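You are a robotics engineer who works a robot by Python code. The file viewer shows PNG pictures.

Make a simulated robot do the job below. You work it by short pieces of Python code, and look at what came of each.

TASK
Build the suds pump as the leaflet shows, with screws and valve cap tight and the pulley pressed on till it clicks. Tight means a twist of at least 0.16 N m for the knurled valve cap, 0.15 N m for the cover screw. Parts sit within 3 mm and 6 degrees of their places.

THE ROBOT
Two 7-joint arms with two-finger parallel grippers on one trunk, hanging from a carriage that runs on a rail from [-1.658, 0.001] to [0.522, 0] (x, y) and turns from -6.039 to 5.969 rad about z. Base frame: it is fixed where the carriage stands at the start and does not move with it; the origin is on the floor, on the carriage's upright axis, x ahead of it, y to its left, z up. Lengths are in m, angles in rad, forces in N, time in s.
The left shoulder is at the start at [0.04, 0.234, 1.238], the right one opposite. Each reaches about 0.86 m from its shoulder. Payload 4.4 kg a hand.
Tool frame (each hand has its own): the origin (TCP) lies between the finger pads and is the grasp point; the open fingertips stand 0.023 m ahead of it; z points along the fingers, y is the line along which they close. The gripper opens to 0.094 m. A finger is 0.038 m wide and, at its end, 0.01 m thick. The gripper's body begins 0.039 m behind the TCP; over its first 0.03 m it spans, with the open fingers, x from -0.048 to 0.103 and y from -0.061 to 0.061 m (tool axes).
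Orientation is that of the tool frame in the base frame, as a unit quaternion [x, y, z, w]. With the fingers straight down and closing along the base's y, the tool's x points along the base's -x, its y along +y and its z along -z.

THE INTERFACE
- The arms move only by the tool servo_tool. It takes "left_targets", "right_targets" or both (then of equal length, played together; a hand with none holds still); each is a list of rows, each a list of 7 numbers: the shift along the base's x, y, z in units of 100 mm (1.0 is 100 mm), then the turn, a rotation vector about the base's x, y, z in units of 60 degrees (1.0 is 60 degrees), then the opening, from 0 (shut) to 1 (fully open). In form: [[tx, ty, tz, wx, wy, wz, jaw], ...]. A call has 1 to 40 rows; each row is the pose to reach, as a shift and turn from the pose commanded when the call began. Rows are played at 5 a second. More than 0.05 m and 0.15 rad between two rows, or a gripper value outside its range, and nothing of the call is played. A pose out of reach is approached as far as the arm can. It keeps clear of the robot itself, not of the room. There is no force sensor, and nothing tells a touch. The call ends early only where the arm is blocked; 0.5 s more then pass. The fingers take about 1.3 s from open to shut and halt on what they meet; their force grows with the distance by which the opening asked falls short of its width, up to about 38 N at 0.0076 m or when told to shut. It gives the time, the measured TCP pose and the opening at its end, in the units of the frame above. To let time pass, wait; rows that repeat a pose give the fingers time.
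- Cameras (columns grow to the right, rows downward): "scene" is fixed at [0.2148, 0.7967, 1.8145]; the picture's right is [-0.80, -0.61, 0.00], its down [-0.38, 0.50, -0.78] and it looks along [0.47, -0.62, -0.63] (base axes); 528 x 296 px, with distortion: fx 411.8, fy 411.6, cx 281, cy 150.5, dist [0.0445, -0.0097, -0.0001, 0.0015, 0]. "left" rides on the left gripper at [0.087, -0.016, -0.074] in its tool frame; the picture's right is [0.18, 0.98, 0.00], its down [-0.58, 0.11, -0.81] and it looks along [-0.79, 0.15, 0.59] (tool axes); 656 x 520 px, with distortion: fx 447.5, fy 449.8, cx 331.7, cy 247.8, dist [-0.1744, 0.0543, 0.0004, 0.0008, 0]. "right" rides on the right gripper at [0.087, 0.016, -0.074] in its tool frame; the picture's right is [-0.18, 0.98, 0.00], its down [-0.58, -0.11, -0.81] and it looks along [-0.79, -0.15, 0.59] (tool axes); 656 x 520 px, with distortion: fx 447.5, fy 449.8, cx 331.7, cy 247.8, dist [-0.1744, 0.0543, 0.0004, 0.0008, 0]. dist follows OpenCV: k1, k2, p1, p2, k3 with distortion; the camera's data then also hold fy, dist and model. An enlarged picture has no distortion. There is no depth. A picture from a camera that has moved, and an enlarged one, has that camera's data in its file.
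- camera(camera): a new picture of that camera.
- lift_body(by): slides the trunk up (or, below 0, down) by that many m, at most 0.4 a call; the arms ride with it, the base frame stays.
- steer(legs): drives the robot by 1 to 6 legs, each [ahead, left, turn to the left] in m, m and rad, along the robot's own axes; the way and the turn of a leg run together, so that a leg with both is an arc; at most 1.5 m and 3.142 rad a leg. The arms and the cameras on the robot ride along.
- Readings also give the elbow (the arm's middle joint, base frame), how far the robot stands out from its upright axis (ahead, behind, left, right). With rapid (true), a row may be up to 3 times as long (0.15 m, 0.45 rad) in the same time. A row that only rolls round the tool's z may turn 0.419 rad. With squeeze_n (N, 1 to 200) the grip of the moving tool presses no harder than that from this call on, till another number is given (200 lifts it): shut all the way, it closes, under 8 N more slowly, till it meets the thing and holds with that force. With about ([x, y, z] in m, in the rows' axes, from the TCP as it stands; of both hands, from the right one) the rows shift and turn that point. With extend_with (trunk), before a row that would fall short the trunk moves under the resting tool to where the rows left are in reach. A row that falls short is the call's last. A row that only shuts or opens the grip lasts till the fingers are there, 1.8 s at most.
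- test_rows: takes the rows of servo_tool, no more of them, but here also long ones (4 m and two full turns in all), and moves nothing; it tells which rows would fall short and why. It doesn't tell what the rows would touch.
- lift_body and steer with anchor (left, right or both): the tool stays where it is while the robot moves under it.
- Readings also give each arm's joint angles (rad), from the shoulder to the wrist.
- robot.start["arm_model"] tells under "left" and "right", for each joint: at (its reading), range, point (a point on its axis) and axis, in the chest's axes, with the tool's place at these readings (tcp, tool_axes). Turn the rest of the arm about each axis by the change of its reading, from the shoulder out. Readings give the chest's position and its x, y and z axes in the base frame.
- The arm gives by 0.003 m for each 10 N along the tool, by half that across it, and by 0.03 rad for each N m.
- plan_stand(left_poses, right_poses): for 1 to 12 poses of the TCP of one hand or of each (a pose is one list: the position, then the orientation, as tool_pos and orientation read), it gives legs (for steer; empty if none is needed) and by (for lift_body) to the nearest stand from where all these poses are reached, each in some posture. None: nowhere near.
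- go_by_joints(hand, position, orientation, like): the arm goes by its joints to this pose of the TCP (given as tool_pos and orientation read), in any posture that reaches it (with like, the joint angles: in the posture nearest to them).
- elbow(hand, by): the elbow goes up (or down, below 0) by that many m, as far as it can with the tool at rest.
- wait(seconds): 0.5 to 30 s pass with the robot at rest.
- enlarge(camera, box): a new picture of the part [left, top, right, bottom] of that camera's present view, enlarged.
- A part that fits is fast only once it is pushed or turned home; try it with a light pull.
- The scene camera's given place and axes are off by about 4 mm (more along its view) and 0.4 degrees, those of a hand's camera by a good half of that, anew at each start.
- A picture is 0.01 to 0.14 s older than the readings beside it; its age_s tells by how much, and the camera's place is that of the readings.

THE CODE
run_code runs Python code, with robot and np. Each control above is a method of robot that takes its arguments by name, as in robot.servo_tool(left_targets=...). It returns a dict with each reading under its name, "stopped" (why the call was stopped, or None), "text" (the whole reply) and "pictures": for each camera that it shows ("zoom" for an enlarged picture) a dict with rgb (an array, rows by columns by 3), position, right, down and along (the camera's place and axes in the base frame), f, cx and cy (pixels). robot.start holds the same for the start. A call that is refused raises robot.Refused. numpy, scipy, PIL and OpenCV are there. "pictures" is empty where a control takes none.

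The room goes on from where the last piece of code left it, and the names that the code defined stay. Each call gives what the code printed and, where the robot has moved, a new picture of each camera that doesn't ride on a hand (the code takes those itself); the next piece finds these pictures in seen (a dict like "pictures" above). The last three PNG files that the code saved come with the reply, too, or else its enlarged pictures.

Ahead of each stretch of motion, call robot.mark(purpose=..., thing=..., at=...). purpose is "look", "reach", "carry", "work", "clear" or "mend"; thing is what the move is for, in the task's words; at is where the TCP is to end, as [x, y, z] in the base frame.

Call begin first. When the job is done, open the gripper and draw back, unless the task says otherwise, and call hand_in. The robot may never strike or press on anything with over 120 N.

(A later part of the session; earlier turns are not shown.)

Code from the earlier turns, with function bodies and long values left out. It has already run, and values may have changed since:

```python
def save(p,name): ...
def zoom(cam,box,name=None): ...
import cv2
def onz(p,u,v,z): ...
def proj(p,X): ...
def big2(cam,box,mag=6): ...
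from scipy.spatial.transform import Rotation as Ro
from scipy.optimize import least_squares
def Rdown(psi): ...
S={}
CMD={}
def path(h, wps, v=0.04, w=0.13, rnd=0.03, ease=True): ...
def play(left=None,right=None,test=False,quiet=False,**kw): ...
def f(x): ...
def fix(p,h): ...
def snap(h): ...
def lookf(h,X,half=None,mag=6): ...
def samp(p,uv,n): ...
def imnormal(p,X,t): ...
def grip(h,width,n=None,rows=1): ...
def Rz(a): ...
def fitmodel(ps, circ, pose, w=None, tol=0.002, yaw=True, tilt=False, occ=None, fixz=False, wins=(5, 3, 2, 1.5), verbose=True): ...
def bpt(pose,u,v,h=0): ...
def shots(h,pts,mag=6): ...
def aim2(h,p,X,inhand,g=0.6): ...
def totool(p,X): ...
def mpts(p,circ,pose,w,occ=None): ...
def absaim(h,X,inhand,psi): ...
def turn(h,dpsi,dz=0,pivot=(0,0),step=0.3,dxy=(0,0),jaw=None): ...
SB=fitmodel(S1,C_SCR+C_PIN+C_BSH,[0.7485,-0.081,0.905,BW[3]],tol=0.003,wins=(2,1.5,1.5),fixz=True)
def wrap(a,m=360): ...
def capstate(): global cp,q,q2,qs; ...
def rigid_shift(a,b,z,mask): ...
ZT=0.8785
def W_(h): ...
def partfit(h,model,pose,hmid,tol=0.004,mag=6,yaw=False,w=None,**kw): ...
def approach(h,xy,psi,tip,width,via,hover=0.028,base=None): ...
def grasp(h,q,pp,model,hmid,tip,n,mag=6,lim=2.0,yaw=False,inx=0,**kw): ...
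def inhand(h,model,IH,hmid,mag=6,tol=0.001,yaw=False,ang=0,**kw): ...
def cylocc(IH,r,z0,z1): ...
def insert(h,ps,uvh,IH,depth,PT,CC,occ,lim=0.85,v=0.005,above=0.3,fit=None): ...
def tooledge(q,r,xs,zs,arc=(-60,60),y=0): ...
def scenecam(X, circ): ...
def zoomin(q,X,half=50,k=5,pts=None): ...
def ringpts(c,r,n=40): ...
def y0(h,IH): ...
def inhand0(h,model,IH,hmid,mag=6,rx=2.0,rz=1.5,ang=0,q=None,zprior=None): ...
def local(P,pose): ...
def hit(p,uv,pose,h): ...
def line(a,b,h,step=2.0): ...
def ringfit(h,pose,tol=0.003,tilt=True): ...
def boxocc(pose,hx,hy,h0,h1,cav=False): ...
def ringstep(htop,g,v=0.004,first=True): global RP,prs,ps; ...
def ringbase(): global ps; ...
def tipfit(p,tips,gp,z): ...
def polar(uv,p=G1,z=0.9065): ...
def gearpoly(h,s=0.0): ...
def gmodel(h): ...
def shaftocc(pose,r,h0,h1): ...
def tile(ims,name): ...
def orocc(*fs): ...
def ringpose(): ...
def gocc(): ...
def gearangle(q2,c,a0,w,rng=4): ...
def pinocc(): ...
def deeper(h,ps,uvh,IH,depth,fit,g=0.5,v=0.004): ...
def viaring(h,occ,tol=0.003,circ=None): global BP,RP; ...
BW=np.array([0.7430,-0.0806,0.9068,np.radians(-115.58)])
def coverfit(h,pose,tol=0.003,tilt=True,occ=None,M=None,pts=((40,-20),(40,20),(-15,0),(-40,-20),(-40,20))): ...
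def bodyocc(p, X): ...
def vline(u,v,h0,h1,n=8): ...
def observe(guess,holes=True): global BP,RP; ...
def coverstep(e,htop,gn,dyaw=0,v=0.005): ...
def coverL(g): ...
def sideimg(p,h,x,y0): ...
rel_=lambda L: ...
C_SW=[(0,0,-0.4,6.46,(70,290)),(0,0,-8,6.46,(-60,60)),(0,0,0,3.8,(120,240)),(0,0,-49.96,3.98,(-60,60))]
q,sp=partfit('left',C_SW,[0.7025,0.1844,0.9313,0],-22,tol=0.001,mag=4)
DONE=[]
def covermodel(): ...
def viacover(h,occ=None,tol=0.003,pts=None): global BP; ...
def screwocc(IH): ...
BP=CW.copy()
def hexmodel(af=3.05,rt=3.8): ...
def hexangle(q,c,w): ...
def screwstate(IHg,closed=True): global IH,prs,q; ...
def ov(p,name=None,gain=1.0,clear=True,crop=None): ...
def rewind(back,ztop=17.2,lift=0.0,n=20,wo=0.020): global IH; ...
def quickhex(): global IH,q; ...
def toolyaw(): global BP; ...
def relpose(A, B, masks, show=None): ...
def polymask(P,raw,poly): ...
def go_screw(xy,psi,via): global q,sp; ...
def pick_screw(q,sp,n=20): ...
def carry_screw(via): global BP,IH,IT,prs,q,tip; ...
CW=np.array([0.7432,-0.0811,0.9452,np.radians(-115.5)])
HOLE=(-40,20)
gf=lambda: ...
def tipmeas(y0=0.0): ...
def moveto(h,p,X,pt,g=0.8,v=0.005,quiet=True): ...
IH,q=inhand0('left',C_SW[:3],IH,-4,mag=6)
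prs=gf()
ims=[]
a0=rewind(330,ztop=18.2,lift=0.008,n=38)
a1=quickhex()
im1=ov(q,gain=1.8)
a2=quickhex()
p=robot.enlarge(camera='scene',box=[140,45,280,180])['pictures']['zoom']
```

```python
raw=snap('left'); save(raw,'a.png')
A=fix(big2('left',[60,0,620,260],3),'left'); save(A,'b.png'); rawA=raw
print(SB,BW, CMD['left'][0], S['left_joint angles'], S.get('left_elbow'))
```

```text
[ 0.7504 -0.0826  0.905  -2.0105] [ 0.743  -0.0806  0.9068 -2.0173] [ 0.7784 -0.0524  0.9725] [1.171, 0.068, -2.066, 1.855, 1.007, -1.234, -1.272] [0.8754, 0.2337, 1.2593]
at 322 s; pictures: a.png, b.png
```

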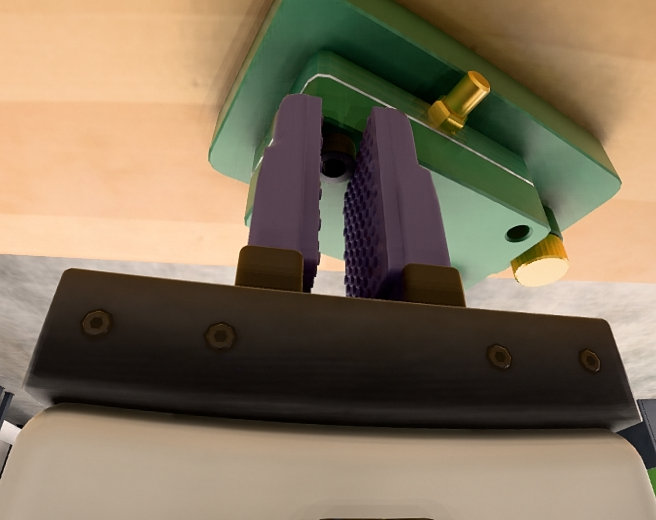

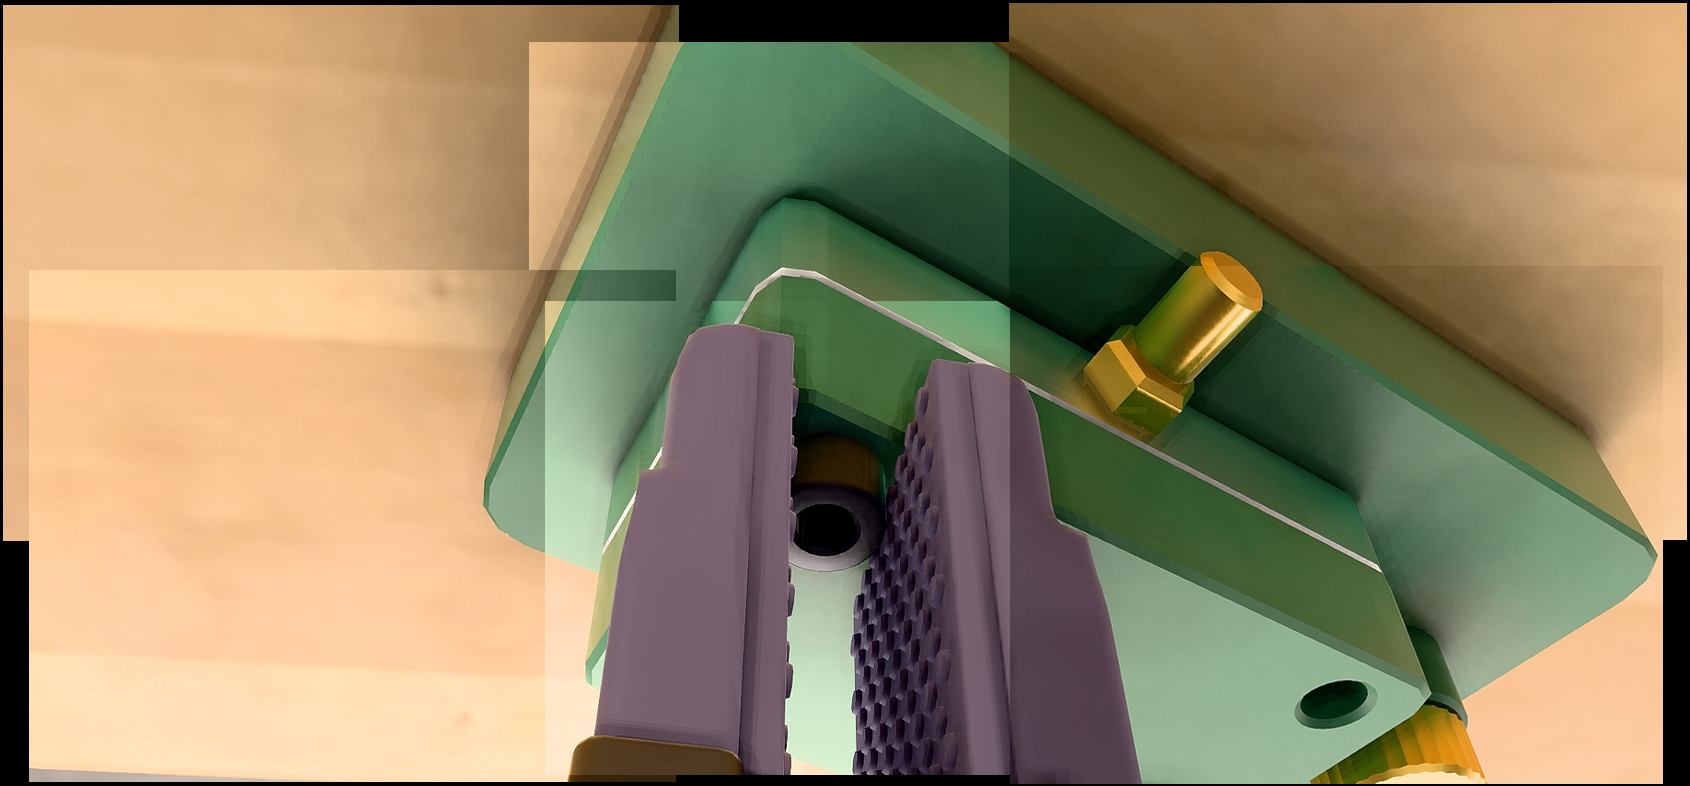

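```python
def patches(h,feats,mag=6):
    out=[]
    for u,v,z in feats:
        w,hh=656/mag,520/mag; x=float(np.clip(u-w/2,0,656-w-1e-3)); y=float(np.clip(v-hh/2,0,520-hh-1e-3))
        out.append(fix(zoom(h,[x,y,x+w,y+hh]),h))
    return out
def springback(h,rawA,PA,PB,feats,half=70):
    Xs=[];D=[];vis=[]
    for (u,v,z),a,b in zip(feats,PA,PB):
        X=onz(rawA,u,v,z); c=proj(a,X); x0=int(np.clip(c[0]-half,0,656-2*half)); y0=int(np.clip(c[1]-half,0,520-2*half))
        def pre(p):
            g=np.log(p['rgb'].astype(np.float32)+8); return cv2.GaussianBlur(g,(0,0),1.2)-cv2.GaussianBlur(g,(0,0),10)
        ga,gb=pre(a),pre(b); T=ga[y0:y0+2*half,x0:x0+2*half]; gbp=cv2.copyMakeBorder(gb,50,50,50,50,cv2.BORDER_CONSTANT,value=0)
        m=cv2.matchTemplate(gbp[y0:y0+2*half+100,x0:x0+2*half+100],T,cv2.TM_CCOEFF_NORMED); j,i=np.unravel_index(m.argmax(),m.shape)
        if not(0<i<100 and 0<j<100): continue
        sx=0.5*(m[j,i-1]-m[j,i+1])/(m[j,i-1]-2*m[j,i]+m[j,i+1]); sy=0.5*(m[j-1,i]-m[j+1,i])/(m[j-1,i]-2*m[j,i]+m[j+1,i])
        d=np.array([i+sx-50,j+sy-50]); cc=np.array([x0+half,y0+half],float); print('   ',u,v,np.round(d,1),'%.2f'%m.max()); vis.append(a['rgb'][y0:y0+2*half,x0:x0+2*half])
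        if m.max()>0.75: D.append((a,onz(a,*cc,z),cc+d))
    o=PA[0]['toolP']
    def f(x):
        R=Ro.from_rotvec(x[:3]).as_matrix(); r=[]
        for a,X,U in D: r.append(proj(a,o+R.T@(X-a['toolP']-x[3:])+(a['toolP']-o))-U)
        return np.r_[np.concatenate(r),x[:2]/0.003*0.5,x[3:]/0.001*0.5]
    s=least_squares(f,np.zeros(6),x_scale=1e-3); cov=np.linalg.inv(s.jac.T@s.jac)*0.5**2
    print('hand turned deg',np.round(np.degrees(s.x[:3]),2),'+-',np.round(np.degrees(np.sqrt(np.diag(cov)[:3])),2),'shift',np.round(s.x[3:]*1000,2),'res %.2f'%np.abs(s.fun).max(),'=> %.2f N m'%(abs(s.x[2])/0.03))
    tile(vis,'a.png'); return s.x
feats=[(212,163,0.893),(618,184,0.893),(517,233,0.9452),(476,80,0.900),(545,262,0.937),(325,55,0.9068-0.014),(440,115,0.900)]
PA=patches('left',feats)
robot.mark(purpose='clear',thing='cover screw',at=[float(x) for x in CMD['left'][0]+[0,0,0.04]])
grip('left',0.018); DONE.append(HOLE)
PB=patches('left',feats); springback('left',rawA,PA,PB,feats)
```

```text
left t 322.6 at [ 0.7784 -0.0524  0.9721] err mm [-0.06  0.01 -0.41] psi 173.03 tilt [0.17 0.15] w 0.018 q [1.171, 0.07, -2.068, 1.857, 1.005, -1.234, -1.271]
    212 163 [19.2 -1.1] 0.99
    618 184 [ 35.6 -18.7] 0.99
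    517 233 [ 29.7 -14.9] 0.97
    476 80 [ 18.6 -19.8] 0.98
    545 262 [ 32.9 -12.9] 0.98
    325 55 [ 12.3 -10.9] 0.98
    440 115 [ 19.4 -16.4] 0.97
hand turned deg [ 0.12 -0.04 -0.8 ] +- [0.02 0.04 0.02] shift [-0.92  0.6   0.  ] res 0.57 => 0.47 N m
at 323 s; pictures: scene, a.png
```

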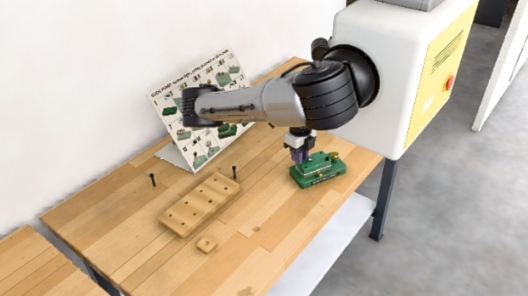

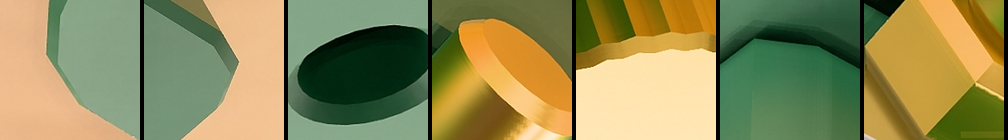

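```python
P0=CMD['left'][0].copy(); xy=(0.940,0.088)
via=[(P0+[0,0,0.04],-187,0.020),(P0+[0.05,0.045,0.048],-125,0.026)]
tg=absaim('left',[xy[0],xy[1],ZT],[0,0,23+46],-40)+[0,0,0.028]
play(left=path('left',via+[(tg+[0,0,0.015],-40,0.026),(tg,-40,0.026)]),test=True)
print(tg)
for ps_ in (-40,0,30,58):
    print(ps_, robot.plan_stand(left_poses=[[1.124,0.274,z,*Ro.from_matrix(Rdown(ps_)).as_quat()] for z in (0.947,1.0)]).get('text'))
```

```text
every row is in reach
[0.9386 0.0886 0.9762]
-40 legs: [[0.0232, 0.0001, 0.0], [0.0, 0.0, -0.262]]
by: -0.1
0 legs: [[0.0232, 0.0001, 0.0], [0.0, 0.0, -0.262]]
by: -0.1
30 legs: [[0.0232, 0.0001, 0.0], [0.0, 0.0, -0.262]]
by: -0.1
58 legs: [[0.0232, 0.0001, 0.0], [0.0, 0.0, -0.262]]
by: -0.1
at 323 s; pictures: scene
```

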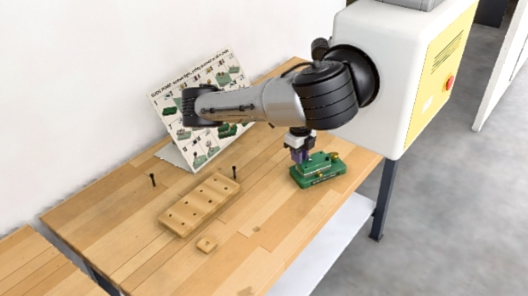

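```python
go_screw(xy,-40,via); ov(q,'a.png',gain=1.8)
```

```text
every row is in reach
left t 327.7 at [0.9397 0.0869 0.9751] err mm [ 1.13 -1.65 -1.09] psi -40.32 tilt [-0.31 -0.03] w 0.0259 q [0.96, 0.483, -1.564, 1.689, 0.998, -1.372, 0.562]
fit [939.73  86.99 930.77] yaw -0.00 res 0.16 n 90
  in tool [-0.14  0.21 44.33] score 0.77
at 328 s; pictures: scene, a.png
```

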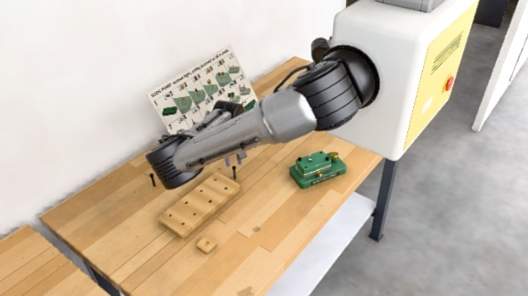

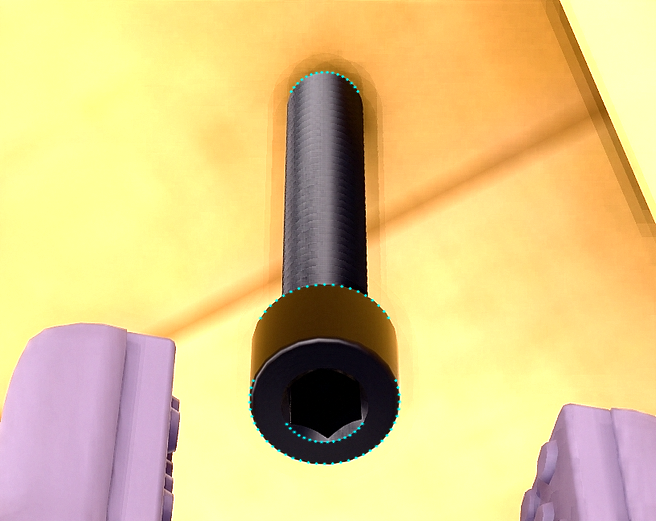

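```python
IH,IT=pick_screw(q,sp,n=20); print(tipmeas()[0])
```

```text
fit [938.    86.35 930.75] yaw -0.00 res 0.21 n 90
  in tool [ 0.34  0.44 16.52] score 0.78
left t 330.5 at [0.938  0.0859 0.9472] err mm [-0.72 -2.77 -1.49] psi -40.30 tilt [ 0.01 -0.34] w 0.012 q [0.922, 0.466, -1.576, 1.628, 0.965, -1.319, 0.541]
  in hand [ 0.26  0.   16.56] score 0.64
  in hand [ 0.55  0.   16.36] score 0.29
[ 0.2902  0.4451 68.0594]
at 331 s; pictures: scene, a.png
```

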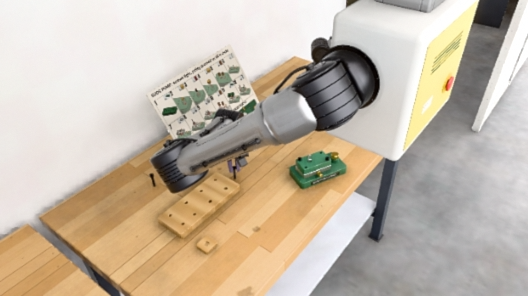

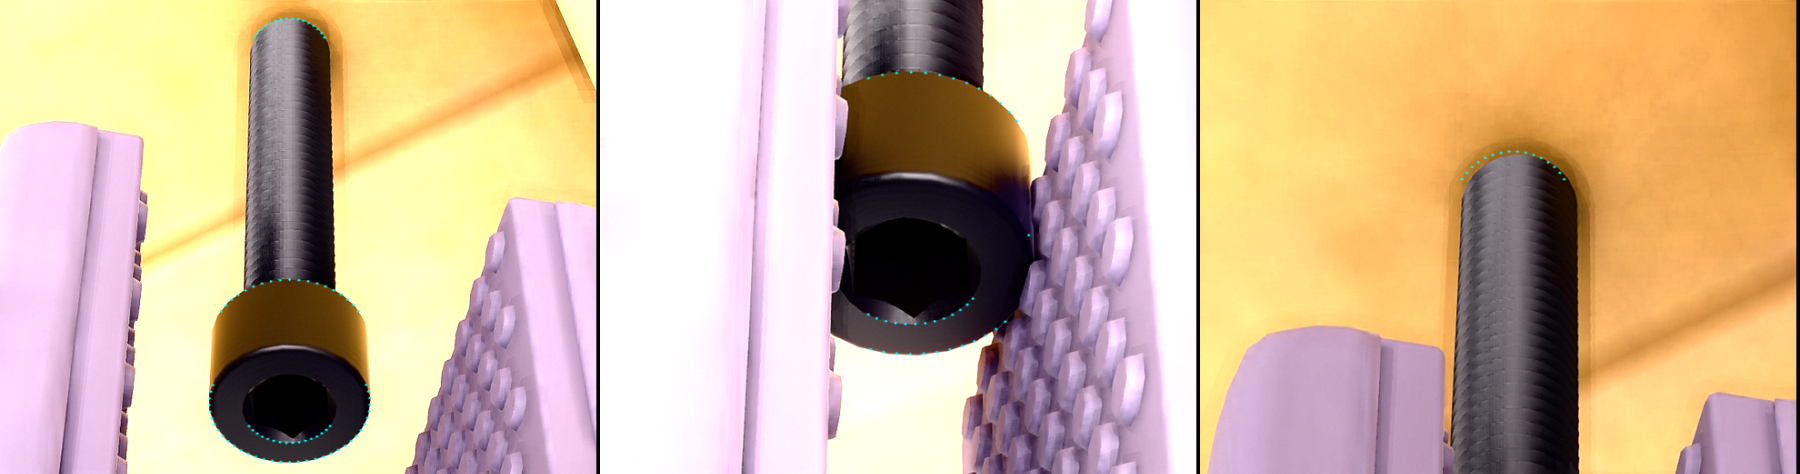

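```python
HOLE=(40,20); P0=CMD['left'][0].copy(); IT=np.array([0.3,0,IH[2]])
via=[(P0+[0,0,0.03],-40,None),(P0+[-0.03,-0.035,0.092],-18,None),(np.array([0.785,-0.095,1.04]),48,None)]
e=carry_screw(via); tip,qq=tipmeas(); print(tip, totool(prs[0],bpt(BP,*HOLE))*1000-tip); ov(qq,'a.png',gain=1.8)
```

```text
every row is in reach
left t 334.2 at [ 0.7429 -0.1253  1.0176] err mm [ 0.09 -0.38 -0.41] psi 58.20 tilt [ 0.15 -0.02] w 0.012 q [0.602, -0.024, -1.468, 1.826, 0.623, -1.859, 2.663]
  in hand [ 0.3   0.   16.55] score 0.63
  in hand [ 0.7   0.   16.35] score 0.29
fit [741.87 -80.5  945.86] yaw -115.24 res 0.22 n 85
[-0.6205  0.2219  3.6387]
[ 0.4547  0.5904 68.0494] [-0.4983 -0.3685  3.6387]
at 334 s; pictures: scene, a.png
```

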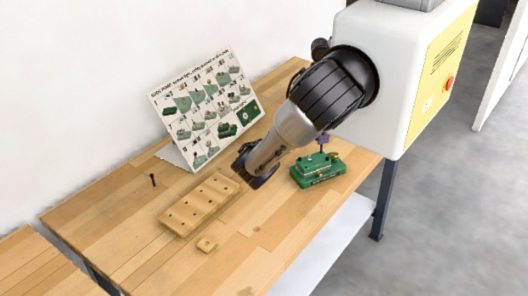

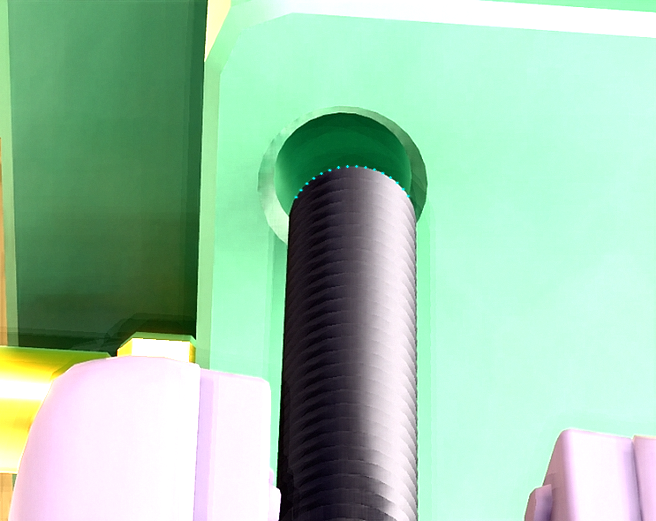

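```python
def put_screw():
    global prs,IH,q,tip
    h='left'
    for k in range(3):
        moveto(h,prs[0],bpt(BP,*HOLE),tip+[0,0,0.3],0.85 if k==0 else 0.7,v=0.004)
        prs=gf(); e=totool(prs[0],bpt(BP,*HOLE))*1000-tip; print('mouth',e)
        if np.hypot(e[0],e[1])<0.95: break
    else: raise RuntimeError('not aligned')
    t1=aim2(h,prs[0],bpt(BP,*HOLE),tip-[0,0,5],0.7); t2=aim2(h,prs[0],bpt(BP,*HOLE),[(tip[0]+IH[0])/2,tip[1]/2,tip[2]-30],0.7)
    play(left=path(h,[(t1,None,None),(t2,None,None)],v=0.007,rnd=0.002))
    z0=IH[2]; IH,q=inhand0('left',C_SW[:3],IH,-4,mag=6); prs=gf(); e=totool(prs[0],bpt(BP,*HOLE))*1000; d=IH[2]+51.5-e[2]; print(e,'depth',d)
    if not(abs(IH[2]-z0)<0.6 and d>27): ov(q,'a.png',gain=1.8); raise RuntimeError('caught')
    deeper(h,prs,(*HOLE,0),np.array([IH[0],0,IH[2]+51.5]),41,gf)
    screwstate(IH); ov(q,'a.png',gain=1.8)
put_screw()
```

```text
fit [743.43 -80.09 945.55] yaw -115.34 res 0.14 n 78
mouth [-0.1396 -0.3914  0.8772]
left t 336.6 at [ 0.7436 -0.1258  0.9842] err mm [ 0.16 -1.    0.41] psi 57.98 tilt [0.13 0.06] w 0.012 q [0.581, -0.01, -1.504, 1.758, 0.59, -1.77, 2.639]
  in hand [ 0.35  0.   16.51] score 0.62
Traceback (most recent call last):
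  File "code137", line 15, in <module>
    put_screw()
    ~~~~~~~~~^^
  File "code137", line 11, in put_screw
    z0=IH[2]; IH,q=inhand0('left',C_SW[:3],IH,-4,mag=6); prs=gf(); e=totool(prs[0],bpt(BP,*HOLE))*1000; d=IH[2]+51.5-e[2]; print(e,'depth',d)
                                                             ~~^^
  File "code124", line 1, in <lambda>
    gf=lambda: viacover('left',screwocc(IH))
               ~~~~~~~~^^^^^^^^^^^^^^^^^^^^^
  File "code110", line 23, in viacover
    res.append((np.concatenate(sc).mean(),g))
                ~~~~~~~~~~~~~~^^^^
ValueError: need at least one array to concatenate
at 337 s; pictures: scene, 1817_zoom.png, 1818_zoom.png, 1819_zoom.png
```

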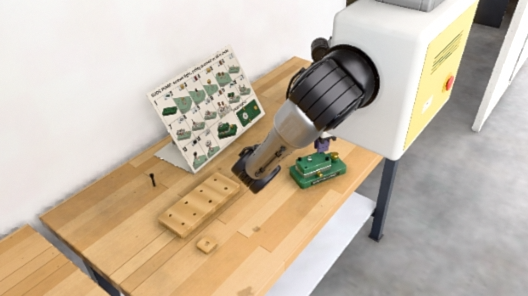

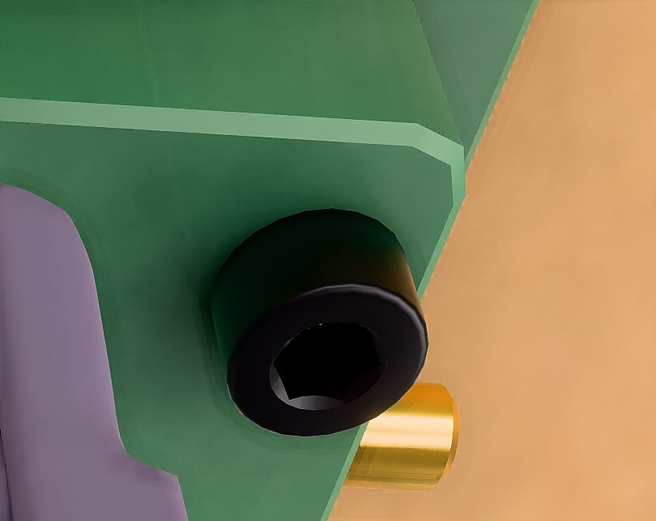

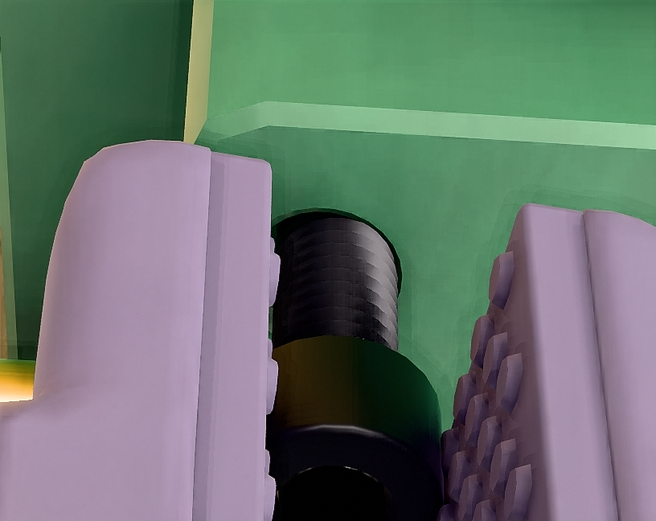

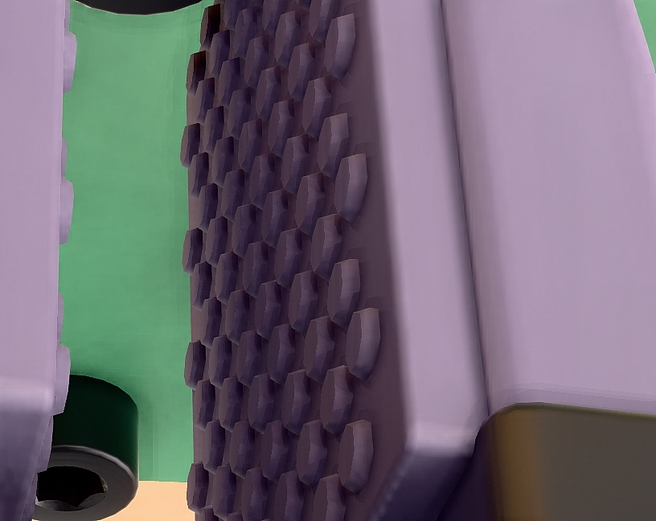

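```python
print(covermodel())
save(snap('left'),'a.png')
```

```text
[(-15.1, 0, 0, 6.44, (-100, 100)), (array([[-0.051 , -0.022 ,  0.    ],
       [-0.051 , -0.0199,  0.    ],
       [-0.051 , -0.0178,  0.    ],
       [-0.051 , -0.0157,  0.    ],
       [-0.051 , -0.0136,  0.    ],
       [-0.051 , -0.0115,  0.    ],
       [-0.051 , -0.0094,  0.    ],
       [-0.051 , -0.0073,  0.    ],
       [-0.051 , -0.0052,  0.    ],
       [-0.051 , -0.0031,  0.    ],
       [-0.051 , -0.001 ,  0.    ],
       [-0.051 ,  0.001 ,  0.    ],
       [-0.051 ,  0.0031,  0.    ],
       [-0.051 ,  0.0052,  0.    ],
       [-0.051 ,  0.0073,  0.    ],
       [-0.051 ,  0.0094,  0.    ],
       [-0.051 ,  0.0115,  0.    ],
       [-0.051 ,  0.0136,  0.    ],
       [-0.051 ,  0.0157,  0.    ],
       [-0.051 ,  0.0178,  0.    ],
       [-0.051 ,  0.0199,  0.    ],
       [-0.051 ,  0.022 ,  0.    ]]), array([[0., 1., 0.],
       [0., 1., 0.],
       [0., 1., 0.],
       [0., 1., 0.],
       [0., 1., 0.],
       [0., 1., 0.],
       [0., 1., 0.],
       [0., 1., 0.],
       [0., 1., 0.],
       [0., 1., 0.],
       [0., 1., 0.],
       [0., 1., 0.],
       [0., 1., 0.],
       [0., 1., 0.],
       [0., 1., 0.],
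       [0., 1., 0.],
       [0., 1., 0.],
       [0., 1., 0.],
       [0., 1., 0.],
       [0., 1., 0.],
       [0., 1., 0.],
       [0., 1., 0.]]), 'all'), (array([[ 0.051 , -0.022 ,  0.    ],
       [ 0.051 , -0.0199,  0.    ],
       [ 0.051 , -0.0178,  0.    ],
       [ 0.051 , -0.0157,  0.    ],
       [ 0.051 , -0.0136,  0.    ],
       [ 0.051 , -0.0115,  0.    ],
       [ 0.051 , -0.0094,  0.    ],
       [ 0.051 , -0.0073,  0.    ],
       [ 0.051 , -0.0052,  0.    ],
       [ 0.051 , -0.0031,  0.    ],
       [ 0.051 , -0.001 ,  0.    ],
       [ 0.051 ,  0.001 ,  0.    ],
       [ 0.051 ,  0.0031,  0.    ],
       [ 0.051 ,  0.0052,  0.    ],
       [ 0.051 ,  0.0073,  0.    ],
       [ 0.051 ,  0.0094,  0.    ],
       [ 0.051 ,  0.0115,  0.    ],
       [ 0.051 ,  0.0136,  0.    ],
       [ 0.051 ,  0.0157,  0.    ],
       [ 0.051 ,  0.0178,  0.    ],
       [ 0.051 ,  0.0199,  0.    ],
       [ 0.051 ,  0.022 ,  0.    ]]), array([[0., 1., 0.],
       [0., 1., 0.],
       [0., 1., 0.],
       [0., 1., 0.],
       [0., 1., 0.],
       [0., 1., 0.],
       [0., 1., 0.],
       [0., 1., 0.],
       [0., 1., 0.],
       [0., 1., 0.],
       [0., 1., 0.],
       [0., 1., 0.],
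       [0., 1., 0.],
       [0., 1., 0.],
       [0., 1., 0.],
       [0., 1., 0.],
       [0., 1., 0.],
       [0., 1., 0.],
       [0., 1., 0.],
       [0., 1., 0.],
       [0., 1., 0.],
       [0., 1., 0.]]), 'all'), (array([[-0.045 , -0.028 ,  0.    ],
       [-0.043 , -0.028 ,  0.    ],
       [-0.0409, -0.028 ,  0.    ],
       [-0.0389, -0.028 ,  0.    ],
       [-0.0368, -0.028 ,  0.    ],
       [-0.0348, -0.028 ,  0.    ],
       [-0.0327, -0.028 ,  0.    ],
       [-0.0307, -0.028 ,  0.    ],
       [-0.0286, -0.028 ,  0.    ],
       [-0.0266, -0.028 ,  0.    ],
       [-0.0245, -0.028 ,  0.    ],
       [-0.0225, -0.028 ,  0.    ],
       [-0.0205, -0.028 ,  0.    ],
       [-0.0184, -0.028 ,  0.    ],
       [-0.0164, -0.028 ,  0.    ],
       [-0.0143, -0.028 ,  0.    ],
       [-0.0123, -0.028 ,  0.    ],
       [-0.0102, -0.028 ,  0.    ],
       [-0.0082, -0.028 ,  0.    ],
       [-0.0061, -0.028 ,  0.    ],
       [-0.0041, -0.028 ,  0.    ],
       [-0.002 , -0.028 ,  0.    ],
       [ 0.    , -0.028 ,  0.    ],
       [ 0.002 , -0.028 ,  0.    ],
       [ 0.0041, -0.028 ,  0.    ],
       [ 0.0061, -0.028 ,  0.    ],
       [ 0.0082, -0.028 ,  0.    ],
       [ 0.0102, -0.028 ,  0.    ],
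       [ 0.0123, -0.028 ,  0.    ],
       [ 0.0143, -0.028 ,  0.    ],
       [ 0.0164, -0.028 ,  0.    ],
       [ 0.0184, -0.028 ,  0.    ],
       [ 0.0205, -0.028 ,  0.    ],
       [ 0.0225, -0.028 ,  0.    ],
       [ 0.0245, -0.028 ,  0.    ],
       [ 0.0266, -0.028 ,  0.    ],
       [ 0.0286, -0.028 ,  0.    ],
       [ 0.0307, -0.028 ,  0.    ],
       [ 0.0327, -0.028 ,  0.    ],
       [ 0.0348, -0.028 ,  0.    ],
       [ 0.0368, -0.028 ,  0.    ],
       [ 0.0389, -0.028 ,  0.    ],
       [ 0.0409, -0.028 ,  0.    ],
       [ 0.043 , -0.028 ,  0.    ],
       [ 0.045 , -0.028 ,  0.    ]]), array([[1., 0., 0.],
       [1., 0., 0.],
       [1., 0., 0.],
       [1., 0., 0.],
       [1., 0., 0.],
       [1., 0., 0.],
       [1., 0., 0.],
       [1., 0., 0.],
       [1., 0., 0.],
       [1., 0., 0.],
       [1., 0., 0.],
       [1., 0., 0.],
       [1., 0., 0.],
       [1., 0., 0.],
       [1., 0., 0.],
       [1., 0., 0.],
       [1., 0., 0.],
       [1., 0., 0.],
       [1., 0., 0.],
       [1., 0., 0.],
       [1., 0., 0.],
       [1., 0., 0.],
       [1., 0., 0.],
       [1., 0., 0.],
       [1., 0., 0.],
       [1., 0., 0.],
       [1., 0., 0.],
       [1., 0., 0.],
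       [1., 0., 0.],
       [1., 0., 0.],
       [1., 0., 0.],
       [1., 0., 0.],
       [1., 0., 0.],
       [1., 0., 0.],
       [1., 0., 0.],
       [1., 0., 0.],
       [1., 0., 0.],
       [1., 0., 0.],
       [1., 0., 0.],
       [1., 0., 0.],
       [1., 0., 0.],
       [1., 0., 0.],
       [1., 0., 0.],
       [1., 0., 0.],
       [1., 0., 0.]]), 'all'), (array([[-0.045 ,  0.028 ,  0.    ],
       [-0.043 ,  0.028 ,  0.    ],
       [-0.0409,  0.028 ,  0.    ],
       [-0.0389,  0.028 ,  0.    ],
       [-0.0368,  0.028 ,  0.    ],
       [-0.0348,  0.028 ,  0.    ],
       [-0.0327,  0.028 ,  0.    ],
       [-0.0307,  0.028 ,  0.    ],
       [-0.0286,  0.028 ,  0.    ],
       [-0.0266,  0.028 ,  0.    ],
       [-0.0245,  0.028 ,  0.    ],
       [-0.0225,  0.028 ,  0.    ],
       [-0.0205,  0.028 ,  0.    ],
       [-0.0184,  0.028 ,  0.    ],
       [-0.0164,  0.028 ,  0.    ],
       [-0.0143,  0.028 ,  0.    ],
       [-0.0123,  0.028 ,  0.    ],
       [-0.0102,  0.028 ,  0.    ],
       [-0.0082,  0.028 ,  0.    ],
       [-0.0061,  0.028 ,  0.    ],
       [-0.0041,  0.028 ,  0.    ],
       [-0.002 ,  0.028 ,  0.    ],
       [ 0.    ,  0.028 ,  0.    ],
       [ 0.002 ,  0.028 ,  0.    ],
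       [ 0.0041,  0.028 ,  0.    ],
       [ 0.0061,  0.028 ,  0.    ],
       [ 0.0082,  0.028 ,  0.    ],
       [ 0.0102,  0.028 ,  0.    ],
       [ 0.0123,  0.028 ,  0.    ],
       [ 0.0143,  0.028 ,  0.    ],
       [ 0.0164,  0.028 ,  0.    ],
       [ 0.0184,  0.028 ,  0.    ],
       [ 0.0205,  0.028 ,  0.    ],
       [ 0.0225,  0.028 ,  0.    ],
       [ 0.0245,  0.028 ,  0.    ],
       [ 0.0266,  0.028 ,  0.    ],
       [ 0.0286,  0.028 ,  0.    ],
       [ 0.0307,  0.028 ,  0.    ],
       [ 0.0327,  0.028 ,  0.    ],
       [ 0.0348,  0.028 ,  0.    ],
       [ 0.0368,  0.028 ,  0.    ],
       [ 0.0389,  0.028 ,  0.    ],
       [ 0.0409,  0.028 ,  0.    ],
       [ 0.043 ,  0.028 ,  0.    ],
       [ 0.045 ,  0.028 ,  0.    ]]), array([[1., 0., 0.],
       [1., 0., 0.],
       [1., 0., 0.],
       [1., 0., 0.],
       [1., 0., 0.],
       [1., 0., 0.],
       [1., 0., 0.],
       [1., 0., 0.],
       [1., 0., 0.],
       [1., 0., 0.],
       [1., 0., 0.],
       [1., 0., 0.],
       [1., 0., 0.],
       [1., 0., 0.],
       [1., 0., 0.],
       [1., 0., 0.],
       [1., 0., 0.],
       [1., 0., 0.],
       [1., 0., 0.],
       [1., 0., 0.],
       [1., 0., 0.],
       [1., 0., 0.],
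       [1., 0., 0.],
       [1., 0., 0.],
       [1., 0., 0.],
       [1., 0., 0.],
       [1., 0., 0.],
       [1., 0., 0.],
       [1., 0., 0.],
       [1., 0., 0.],
       [1., 0., 0.],
       [1., 0., 0.],
       [1., 0., 0.],
       [1., 0., 0.],
       [1., 0., 0.],
       [1., 0., 0.],
       [1., 0., 0.],
       [1., 0., 0.],
       [1., 0., 0.],
       [1., 0., 0.],
       [1., 0., 0.],
       [1., 0., 0.],
       [1., 0., 0.],
       [1., 0., 0.],
       [1., 0., 0.]]), 'all'), (-40, -20, -1, 4.36, 'far'), (-40, -20, 0, 5.35, 'all'), (40, 20, -1, 4.36, 'far'), (40, 20, 0, 5.35, 'all')]
at 337 s; pictures: a.png
```

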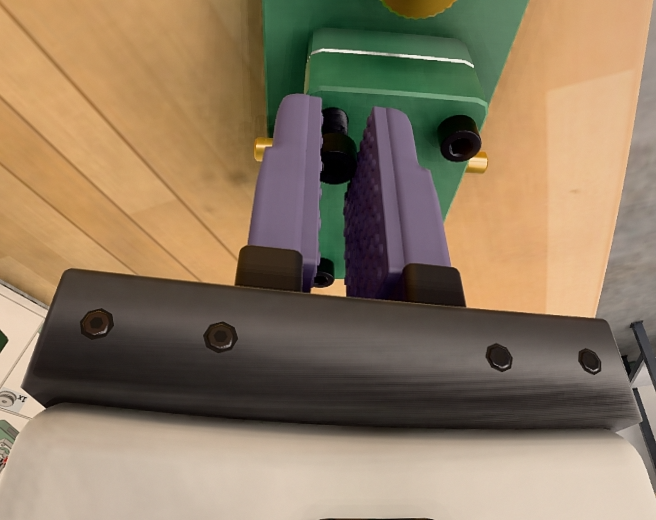

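```python
def viacover(h,occ=None,tol=0.003,pts=None,dzs=(-0.0015,0,0.0015),show=None):
    global BP
    M=covermodel()+[m for a,b in DONE for m in [(a,b,7.6,6.46,(70,290)),(a,b,0,6.46,(-60,60))]]
    pts=pts or [(a,b) for a in(-42,42) for b in(-20,20)]+[(-15,0),(48,0),(-48,0),(15,26),(15,-26),(-15,26),(-15,-26)]
    y0_=np.array([*CW[:3],CW[3]]); y0_[:2]=0.5*(BP[:2]+CW[:2]) if np.linalg.norm(BP[:2]-CW[:2])<0.003 else CW[:2]
    os_=[shaftocc(np.array([*bpt(y0_,-15.1,0),0]),5,0,26),bodyocc]+([occ] if occ else []); oc=orocc(*os_)
    prs=shots(h,[bpt(y0_,*a) for a in pts],mag=5); res=[]
    cam=prs[0]['position']; d=(y0_[:3]-cam)/np.linalg.norm(y0_[:3]-cam)
    for dz in dzs:
        try:
            g=fitmodel(prs,M,y0_+[*(d*dz),0],w=W_(h),tol=tol,occ=oc,fixz=True,wins=(4,),verbose=False); g=fitmodel(prs,M,g,w=W_(h),tol=0,occ=oc,wins=(4,3,2,1.5),verbose=False)
            sc=[]
            for p in prs:
                X,T,_=mpts(p,M,g,W_(h),oc)
                if len(X)>3: R=Rz(g[3]); uv,n=imnormal(p,g[:3]+X@R.T,T@R.T); sc.append(np.sqrt(samp(p,uv,n)))
            if np.linalg.norm(g[:3]-CW[:3])<0.006: res.append((np.concatenate(sc).mean(),g))
        except ValueError: pass
    for p in prs: p['_ov']=[]
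    BP=fitmodel(prs,M,max(res,key=lambda a:a[0])[1],w=W_(h),tol=0,occ=oc,wins=(1.5,))
    if show: tile([ov(p,gain=1.3) for p in prs[:4]],show)
    return prs
print(BP)
prs=viacover('left',screwocc(IH),show='a.png'); e=totool(prs[0],bpt(BP,*HOLE))*1000; print(e,'depth',IH[2]+51.5-e[2])
```

```text
[ 0.7434 -0.0801  0.9456 -2.0131]
fit [743.28 -80.63 945.59] yaw -115.29 res 0.23 n 255
[-0.6645 -0.3291 38.5652] depth 29.44413263288598
at 337 s; pictures: a.png
```

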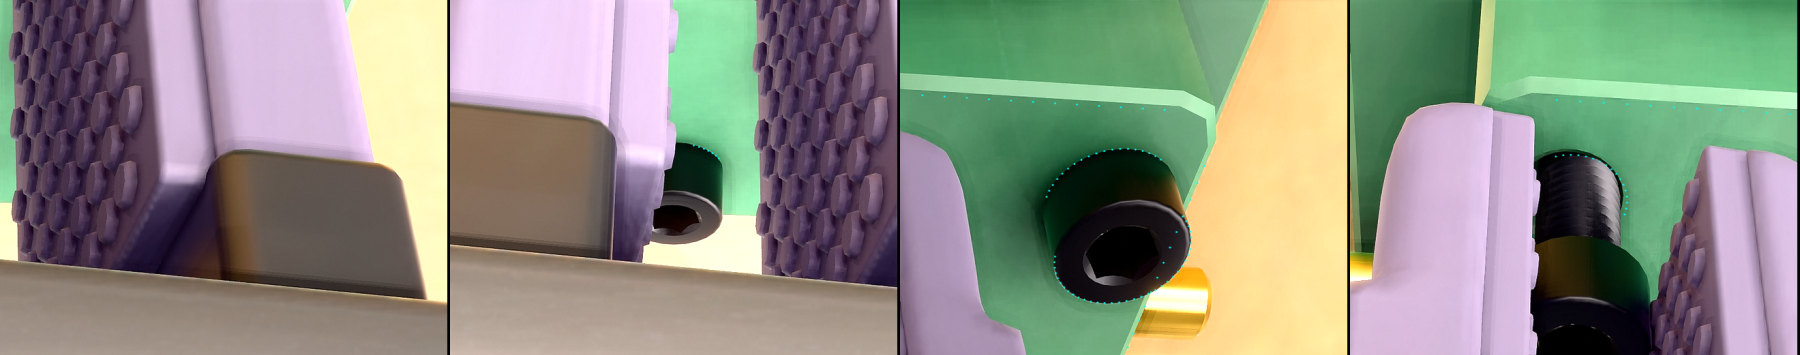

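```python
deeper('left',prs,(*HOLE,0),np.array([IH[0],0,IH[2]+51.5]),41,gf)
g,a=screwstate(IH); im0=ov(q,gain=1.8)
assert 4.2<g<6.2
robot.mark(purpose='work',thing='cover screw',at=[float(x) for x in bpt(CW,*HOLE,25)])
play(left=turn('left',-330,dz=0.0001,pivot=(IH[0]*.8,0),step=0.38),squeeze_n=20)
g,a=screwstate(IH); tile([im0,ov(q,gain=1.8)],'a.png')
```

```text
left t 337.7 at [ 0.743  -0.1257  0.9758] err mm [-0.81 -1.32  3.63] psi 58.04 tilt [0.08 0.05] w 0.012 q [0.574, -0.009, -1.51, 1.737, 0.579, -1.751, 2.628]
fit [742.18 -80.78 946.11] yaw -115.31 res 0.28 n 224
  inserted, error [ -0.58   0.03 -38.3 ] wanted -41
  in hand [ 0.04  0.   16.63] score 0.58
fit [742.17 -80.77 946.12] yaw -115.27 res 0.28 n 222
  gap 5.07 (on axis 4.75) off [ 0.31 -0.03] hex 42.5 (0.90) in tool 44.5 lag 0.04
left t 341.5 at [ 0.7444 -0.1242  0.9734] err mm [0.61 0.23 1.14] psi 88.00 tilt [0.05 0.16] w 0.0119 q [1.267, -0.213, -2.187, 1.735, 1.147, -1.11, -2.601]
  in hand [-0.05  0.   15.68] score 0.57
fit [744.64 -80.07 946.26] yaw -116.13 res 0.19 n 167
  gap 3.49 (on axis 4.30) off [-0.4  -0.81] hex 11.0 (0.89) in tool 43.0 lag 0.00
at 341 s; pictures: scene, a.png
```

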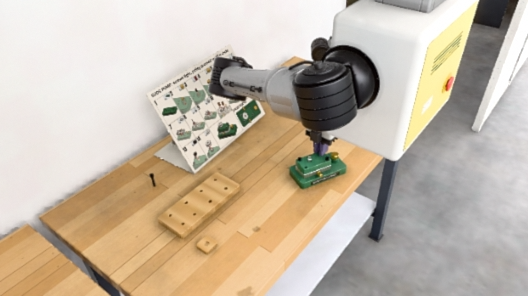

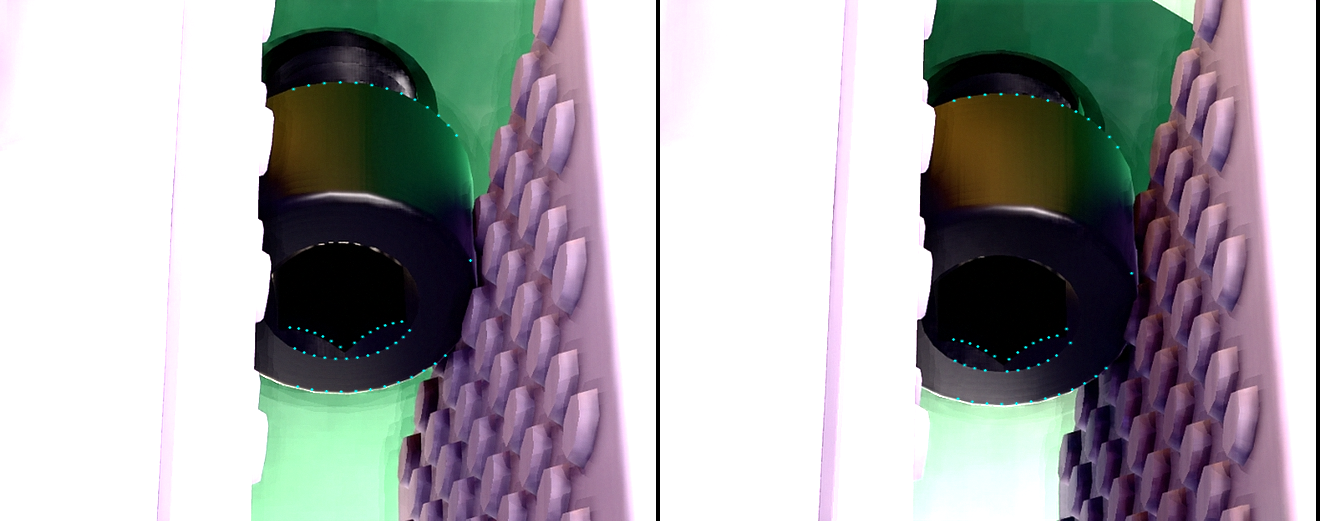

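```python
ims=[]
for zt in (17.3,17.6,18.0):
    rewind(330,ztop=zt)
    play(left=turn('left',-330,dz=-0.00115,pivot=(IH[0]*.8,0),step=0.38))
    g,a=screwstate(IH); ims.append(ov(q,gain=1.8))
tile(ims,'a.png')
```

```text
in tool [ 0.34 -0.57 15.41] score 0.59
  open: hex 11.0 (0.89)
  in hand [ 0.52  0.   16.37] score 0.54
left t 350.6 at [ 0.7446 -0.1243  0.9727] err mm [ 0.8   0.31 -0.75] psi 87.74 tilt [ 0.03 -0.02] w 0.0117 q [1.255, -0.204, -2.178, 1.733, 1.136, -1.121, -2.613]
  in hand [ 0.24  0.   16.26] score 0.56
fit [744.63 -80.81 946.22] yaw -116.14 res 0.15 n 169
  gap 2.18 (on axis 3.22) off [-0.68 -0.75] hex 45.5 (0.90) in tool 17.8 lag -0.26
  in tool [ 0.63  0.23 17.33] score 0.58
  open: hex 46.5 (0.92)
  in hand [ 0.04  0.   18.39] score 0.52
left t 360.1 at [ 0.7452 -0.125   0.9733] err mm [ 1.79  0.09 -0.1 ] psi 87.60 tilt [-0.03  0.3 ] w 0.0118 q [1.23, -0.188, -2.154, 1.731, 1.122, -1.154, -2.634]
  in hand [ 0.09  0.   18.37] score 0.56
fit [745.02 -80.47 945.48] yaw -115.59 res 0.16 n 139
  gap 1.41 (on axis 1.69) off [ 0.07 -0.58] hex 15.0 (0.83) in tool 47.4 lag -0.40
  in tool [-0.11  0.98 16.68] score 0.56
  open: hex 15.0 (0.89)
  in hand [-0.19  0.   18.45] score 0.49
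left t 369.0 at [ 0.7436 -0.1255  0.9731] err mm [ 0.53 -0.67  0.37] psi 87.59 tilt [ 0.16 -0.16] w 0.0108 q [1.232, -0.19, -2.159, 1.733, 1.115, -1.145, -2.627]
  in hand [-0.46  0.   18.5 ] score 0.54
fit [743.69 -81.09 946.45] yaw -116.01 res 0.20 n 162
  gap 0.16 (on axis 1.00) off [-0.44 -0.74] hex 56.5 (0.93) in tool 28.9 lag -0.41
at 369 s; pictures: scene, a.png
```

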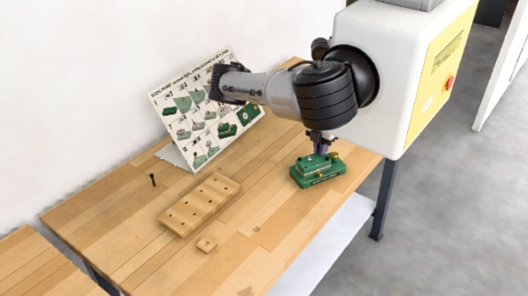

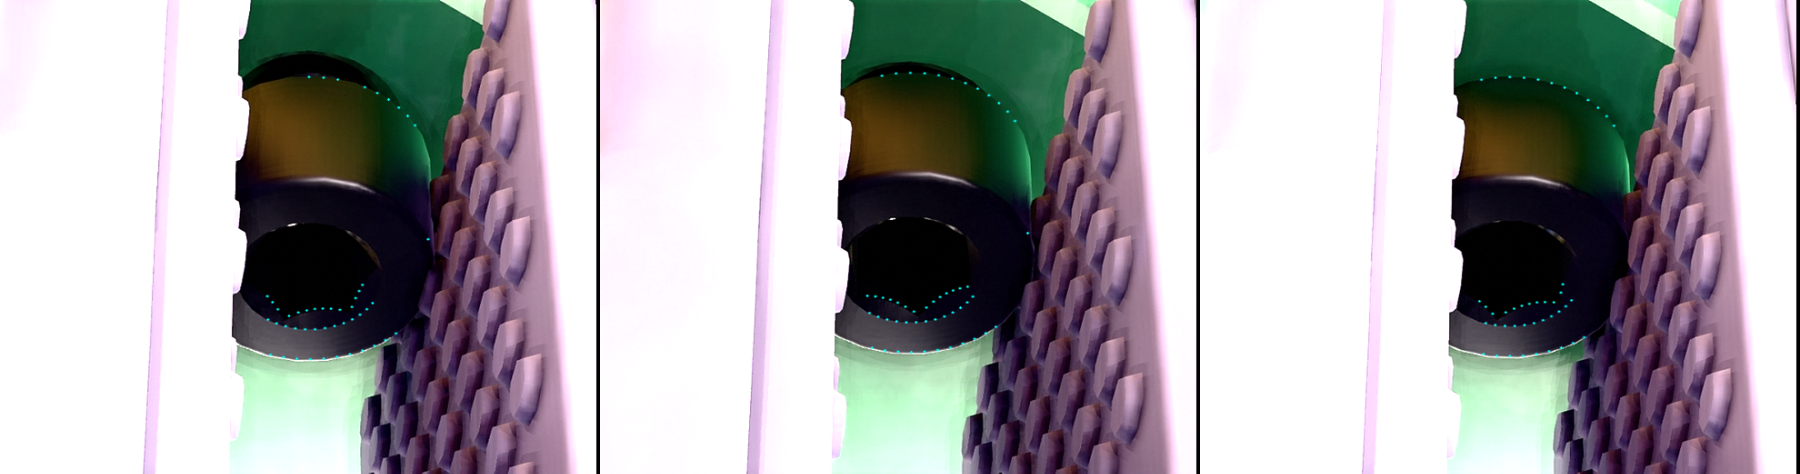

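```python
a0=rewind(330,ztop=17.5,n=38)
play(left=turn('left',-210,dz=-0.0005,pivot=(IH[0]*.8,0),step=0.38))
a1=quickhex(); print('expected',(a0-210)%60,'got',a1); im1=ov(q,gain=1.8)
play(left=turn('left',-40,dz=0,pivot=(IH[0]*.8,0),step=0.3))
a2=quickhex(); print('turned',(a1-a2+10)%60-10); tile([im1,ov(q,gain=1.8)],'a.png'); rawA=snap('left'); save(rawA,'b.png')
```

```text
in tool [ 0.26 -1.6  16.62] score 0.56
  open: hex 58.0 (0.94)
  in hand [-0.09  0.   17.87] score 0.50
left t 376.5 at [ 0.7454 -0.1254  0.9707] err mm [ 1.52 -0.43 -1.38] psi -151.55 tilt [-0.37  0.04] w 0.0117 q [0.904, -0.04, -1.836, 1.73, 0.88, -1.487, -0.752]
  in hand [-0.15  0.   18.24] score 0.68
  hex 17.0 (1.00) lag 0.45 psi -152.0
expected 28.0 got 17.0
left t 377.6 at [ 0.7437 -0.1253  0.9724] err mm [-0.18 -0.26  0.37] psi 167.96 tilt [0.04 0.3 ] w 0.0107 q [1.026, -0.086, -1.957, 1.726, 0.972, -1.375, -1.368]
  in hand [-0.77  0.   18.82] score 0.63
  hex 15.0 (0.97) lag -0.04 psi 168.0
turned 2.0
at 378 s; pictures: scene, a.png, b.png
```

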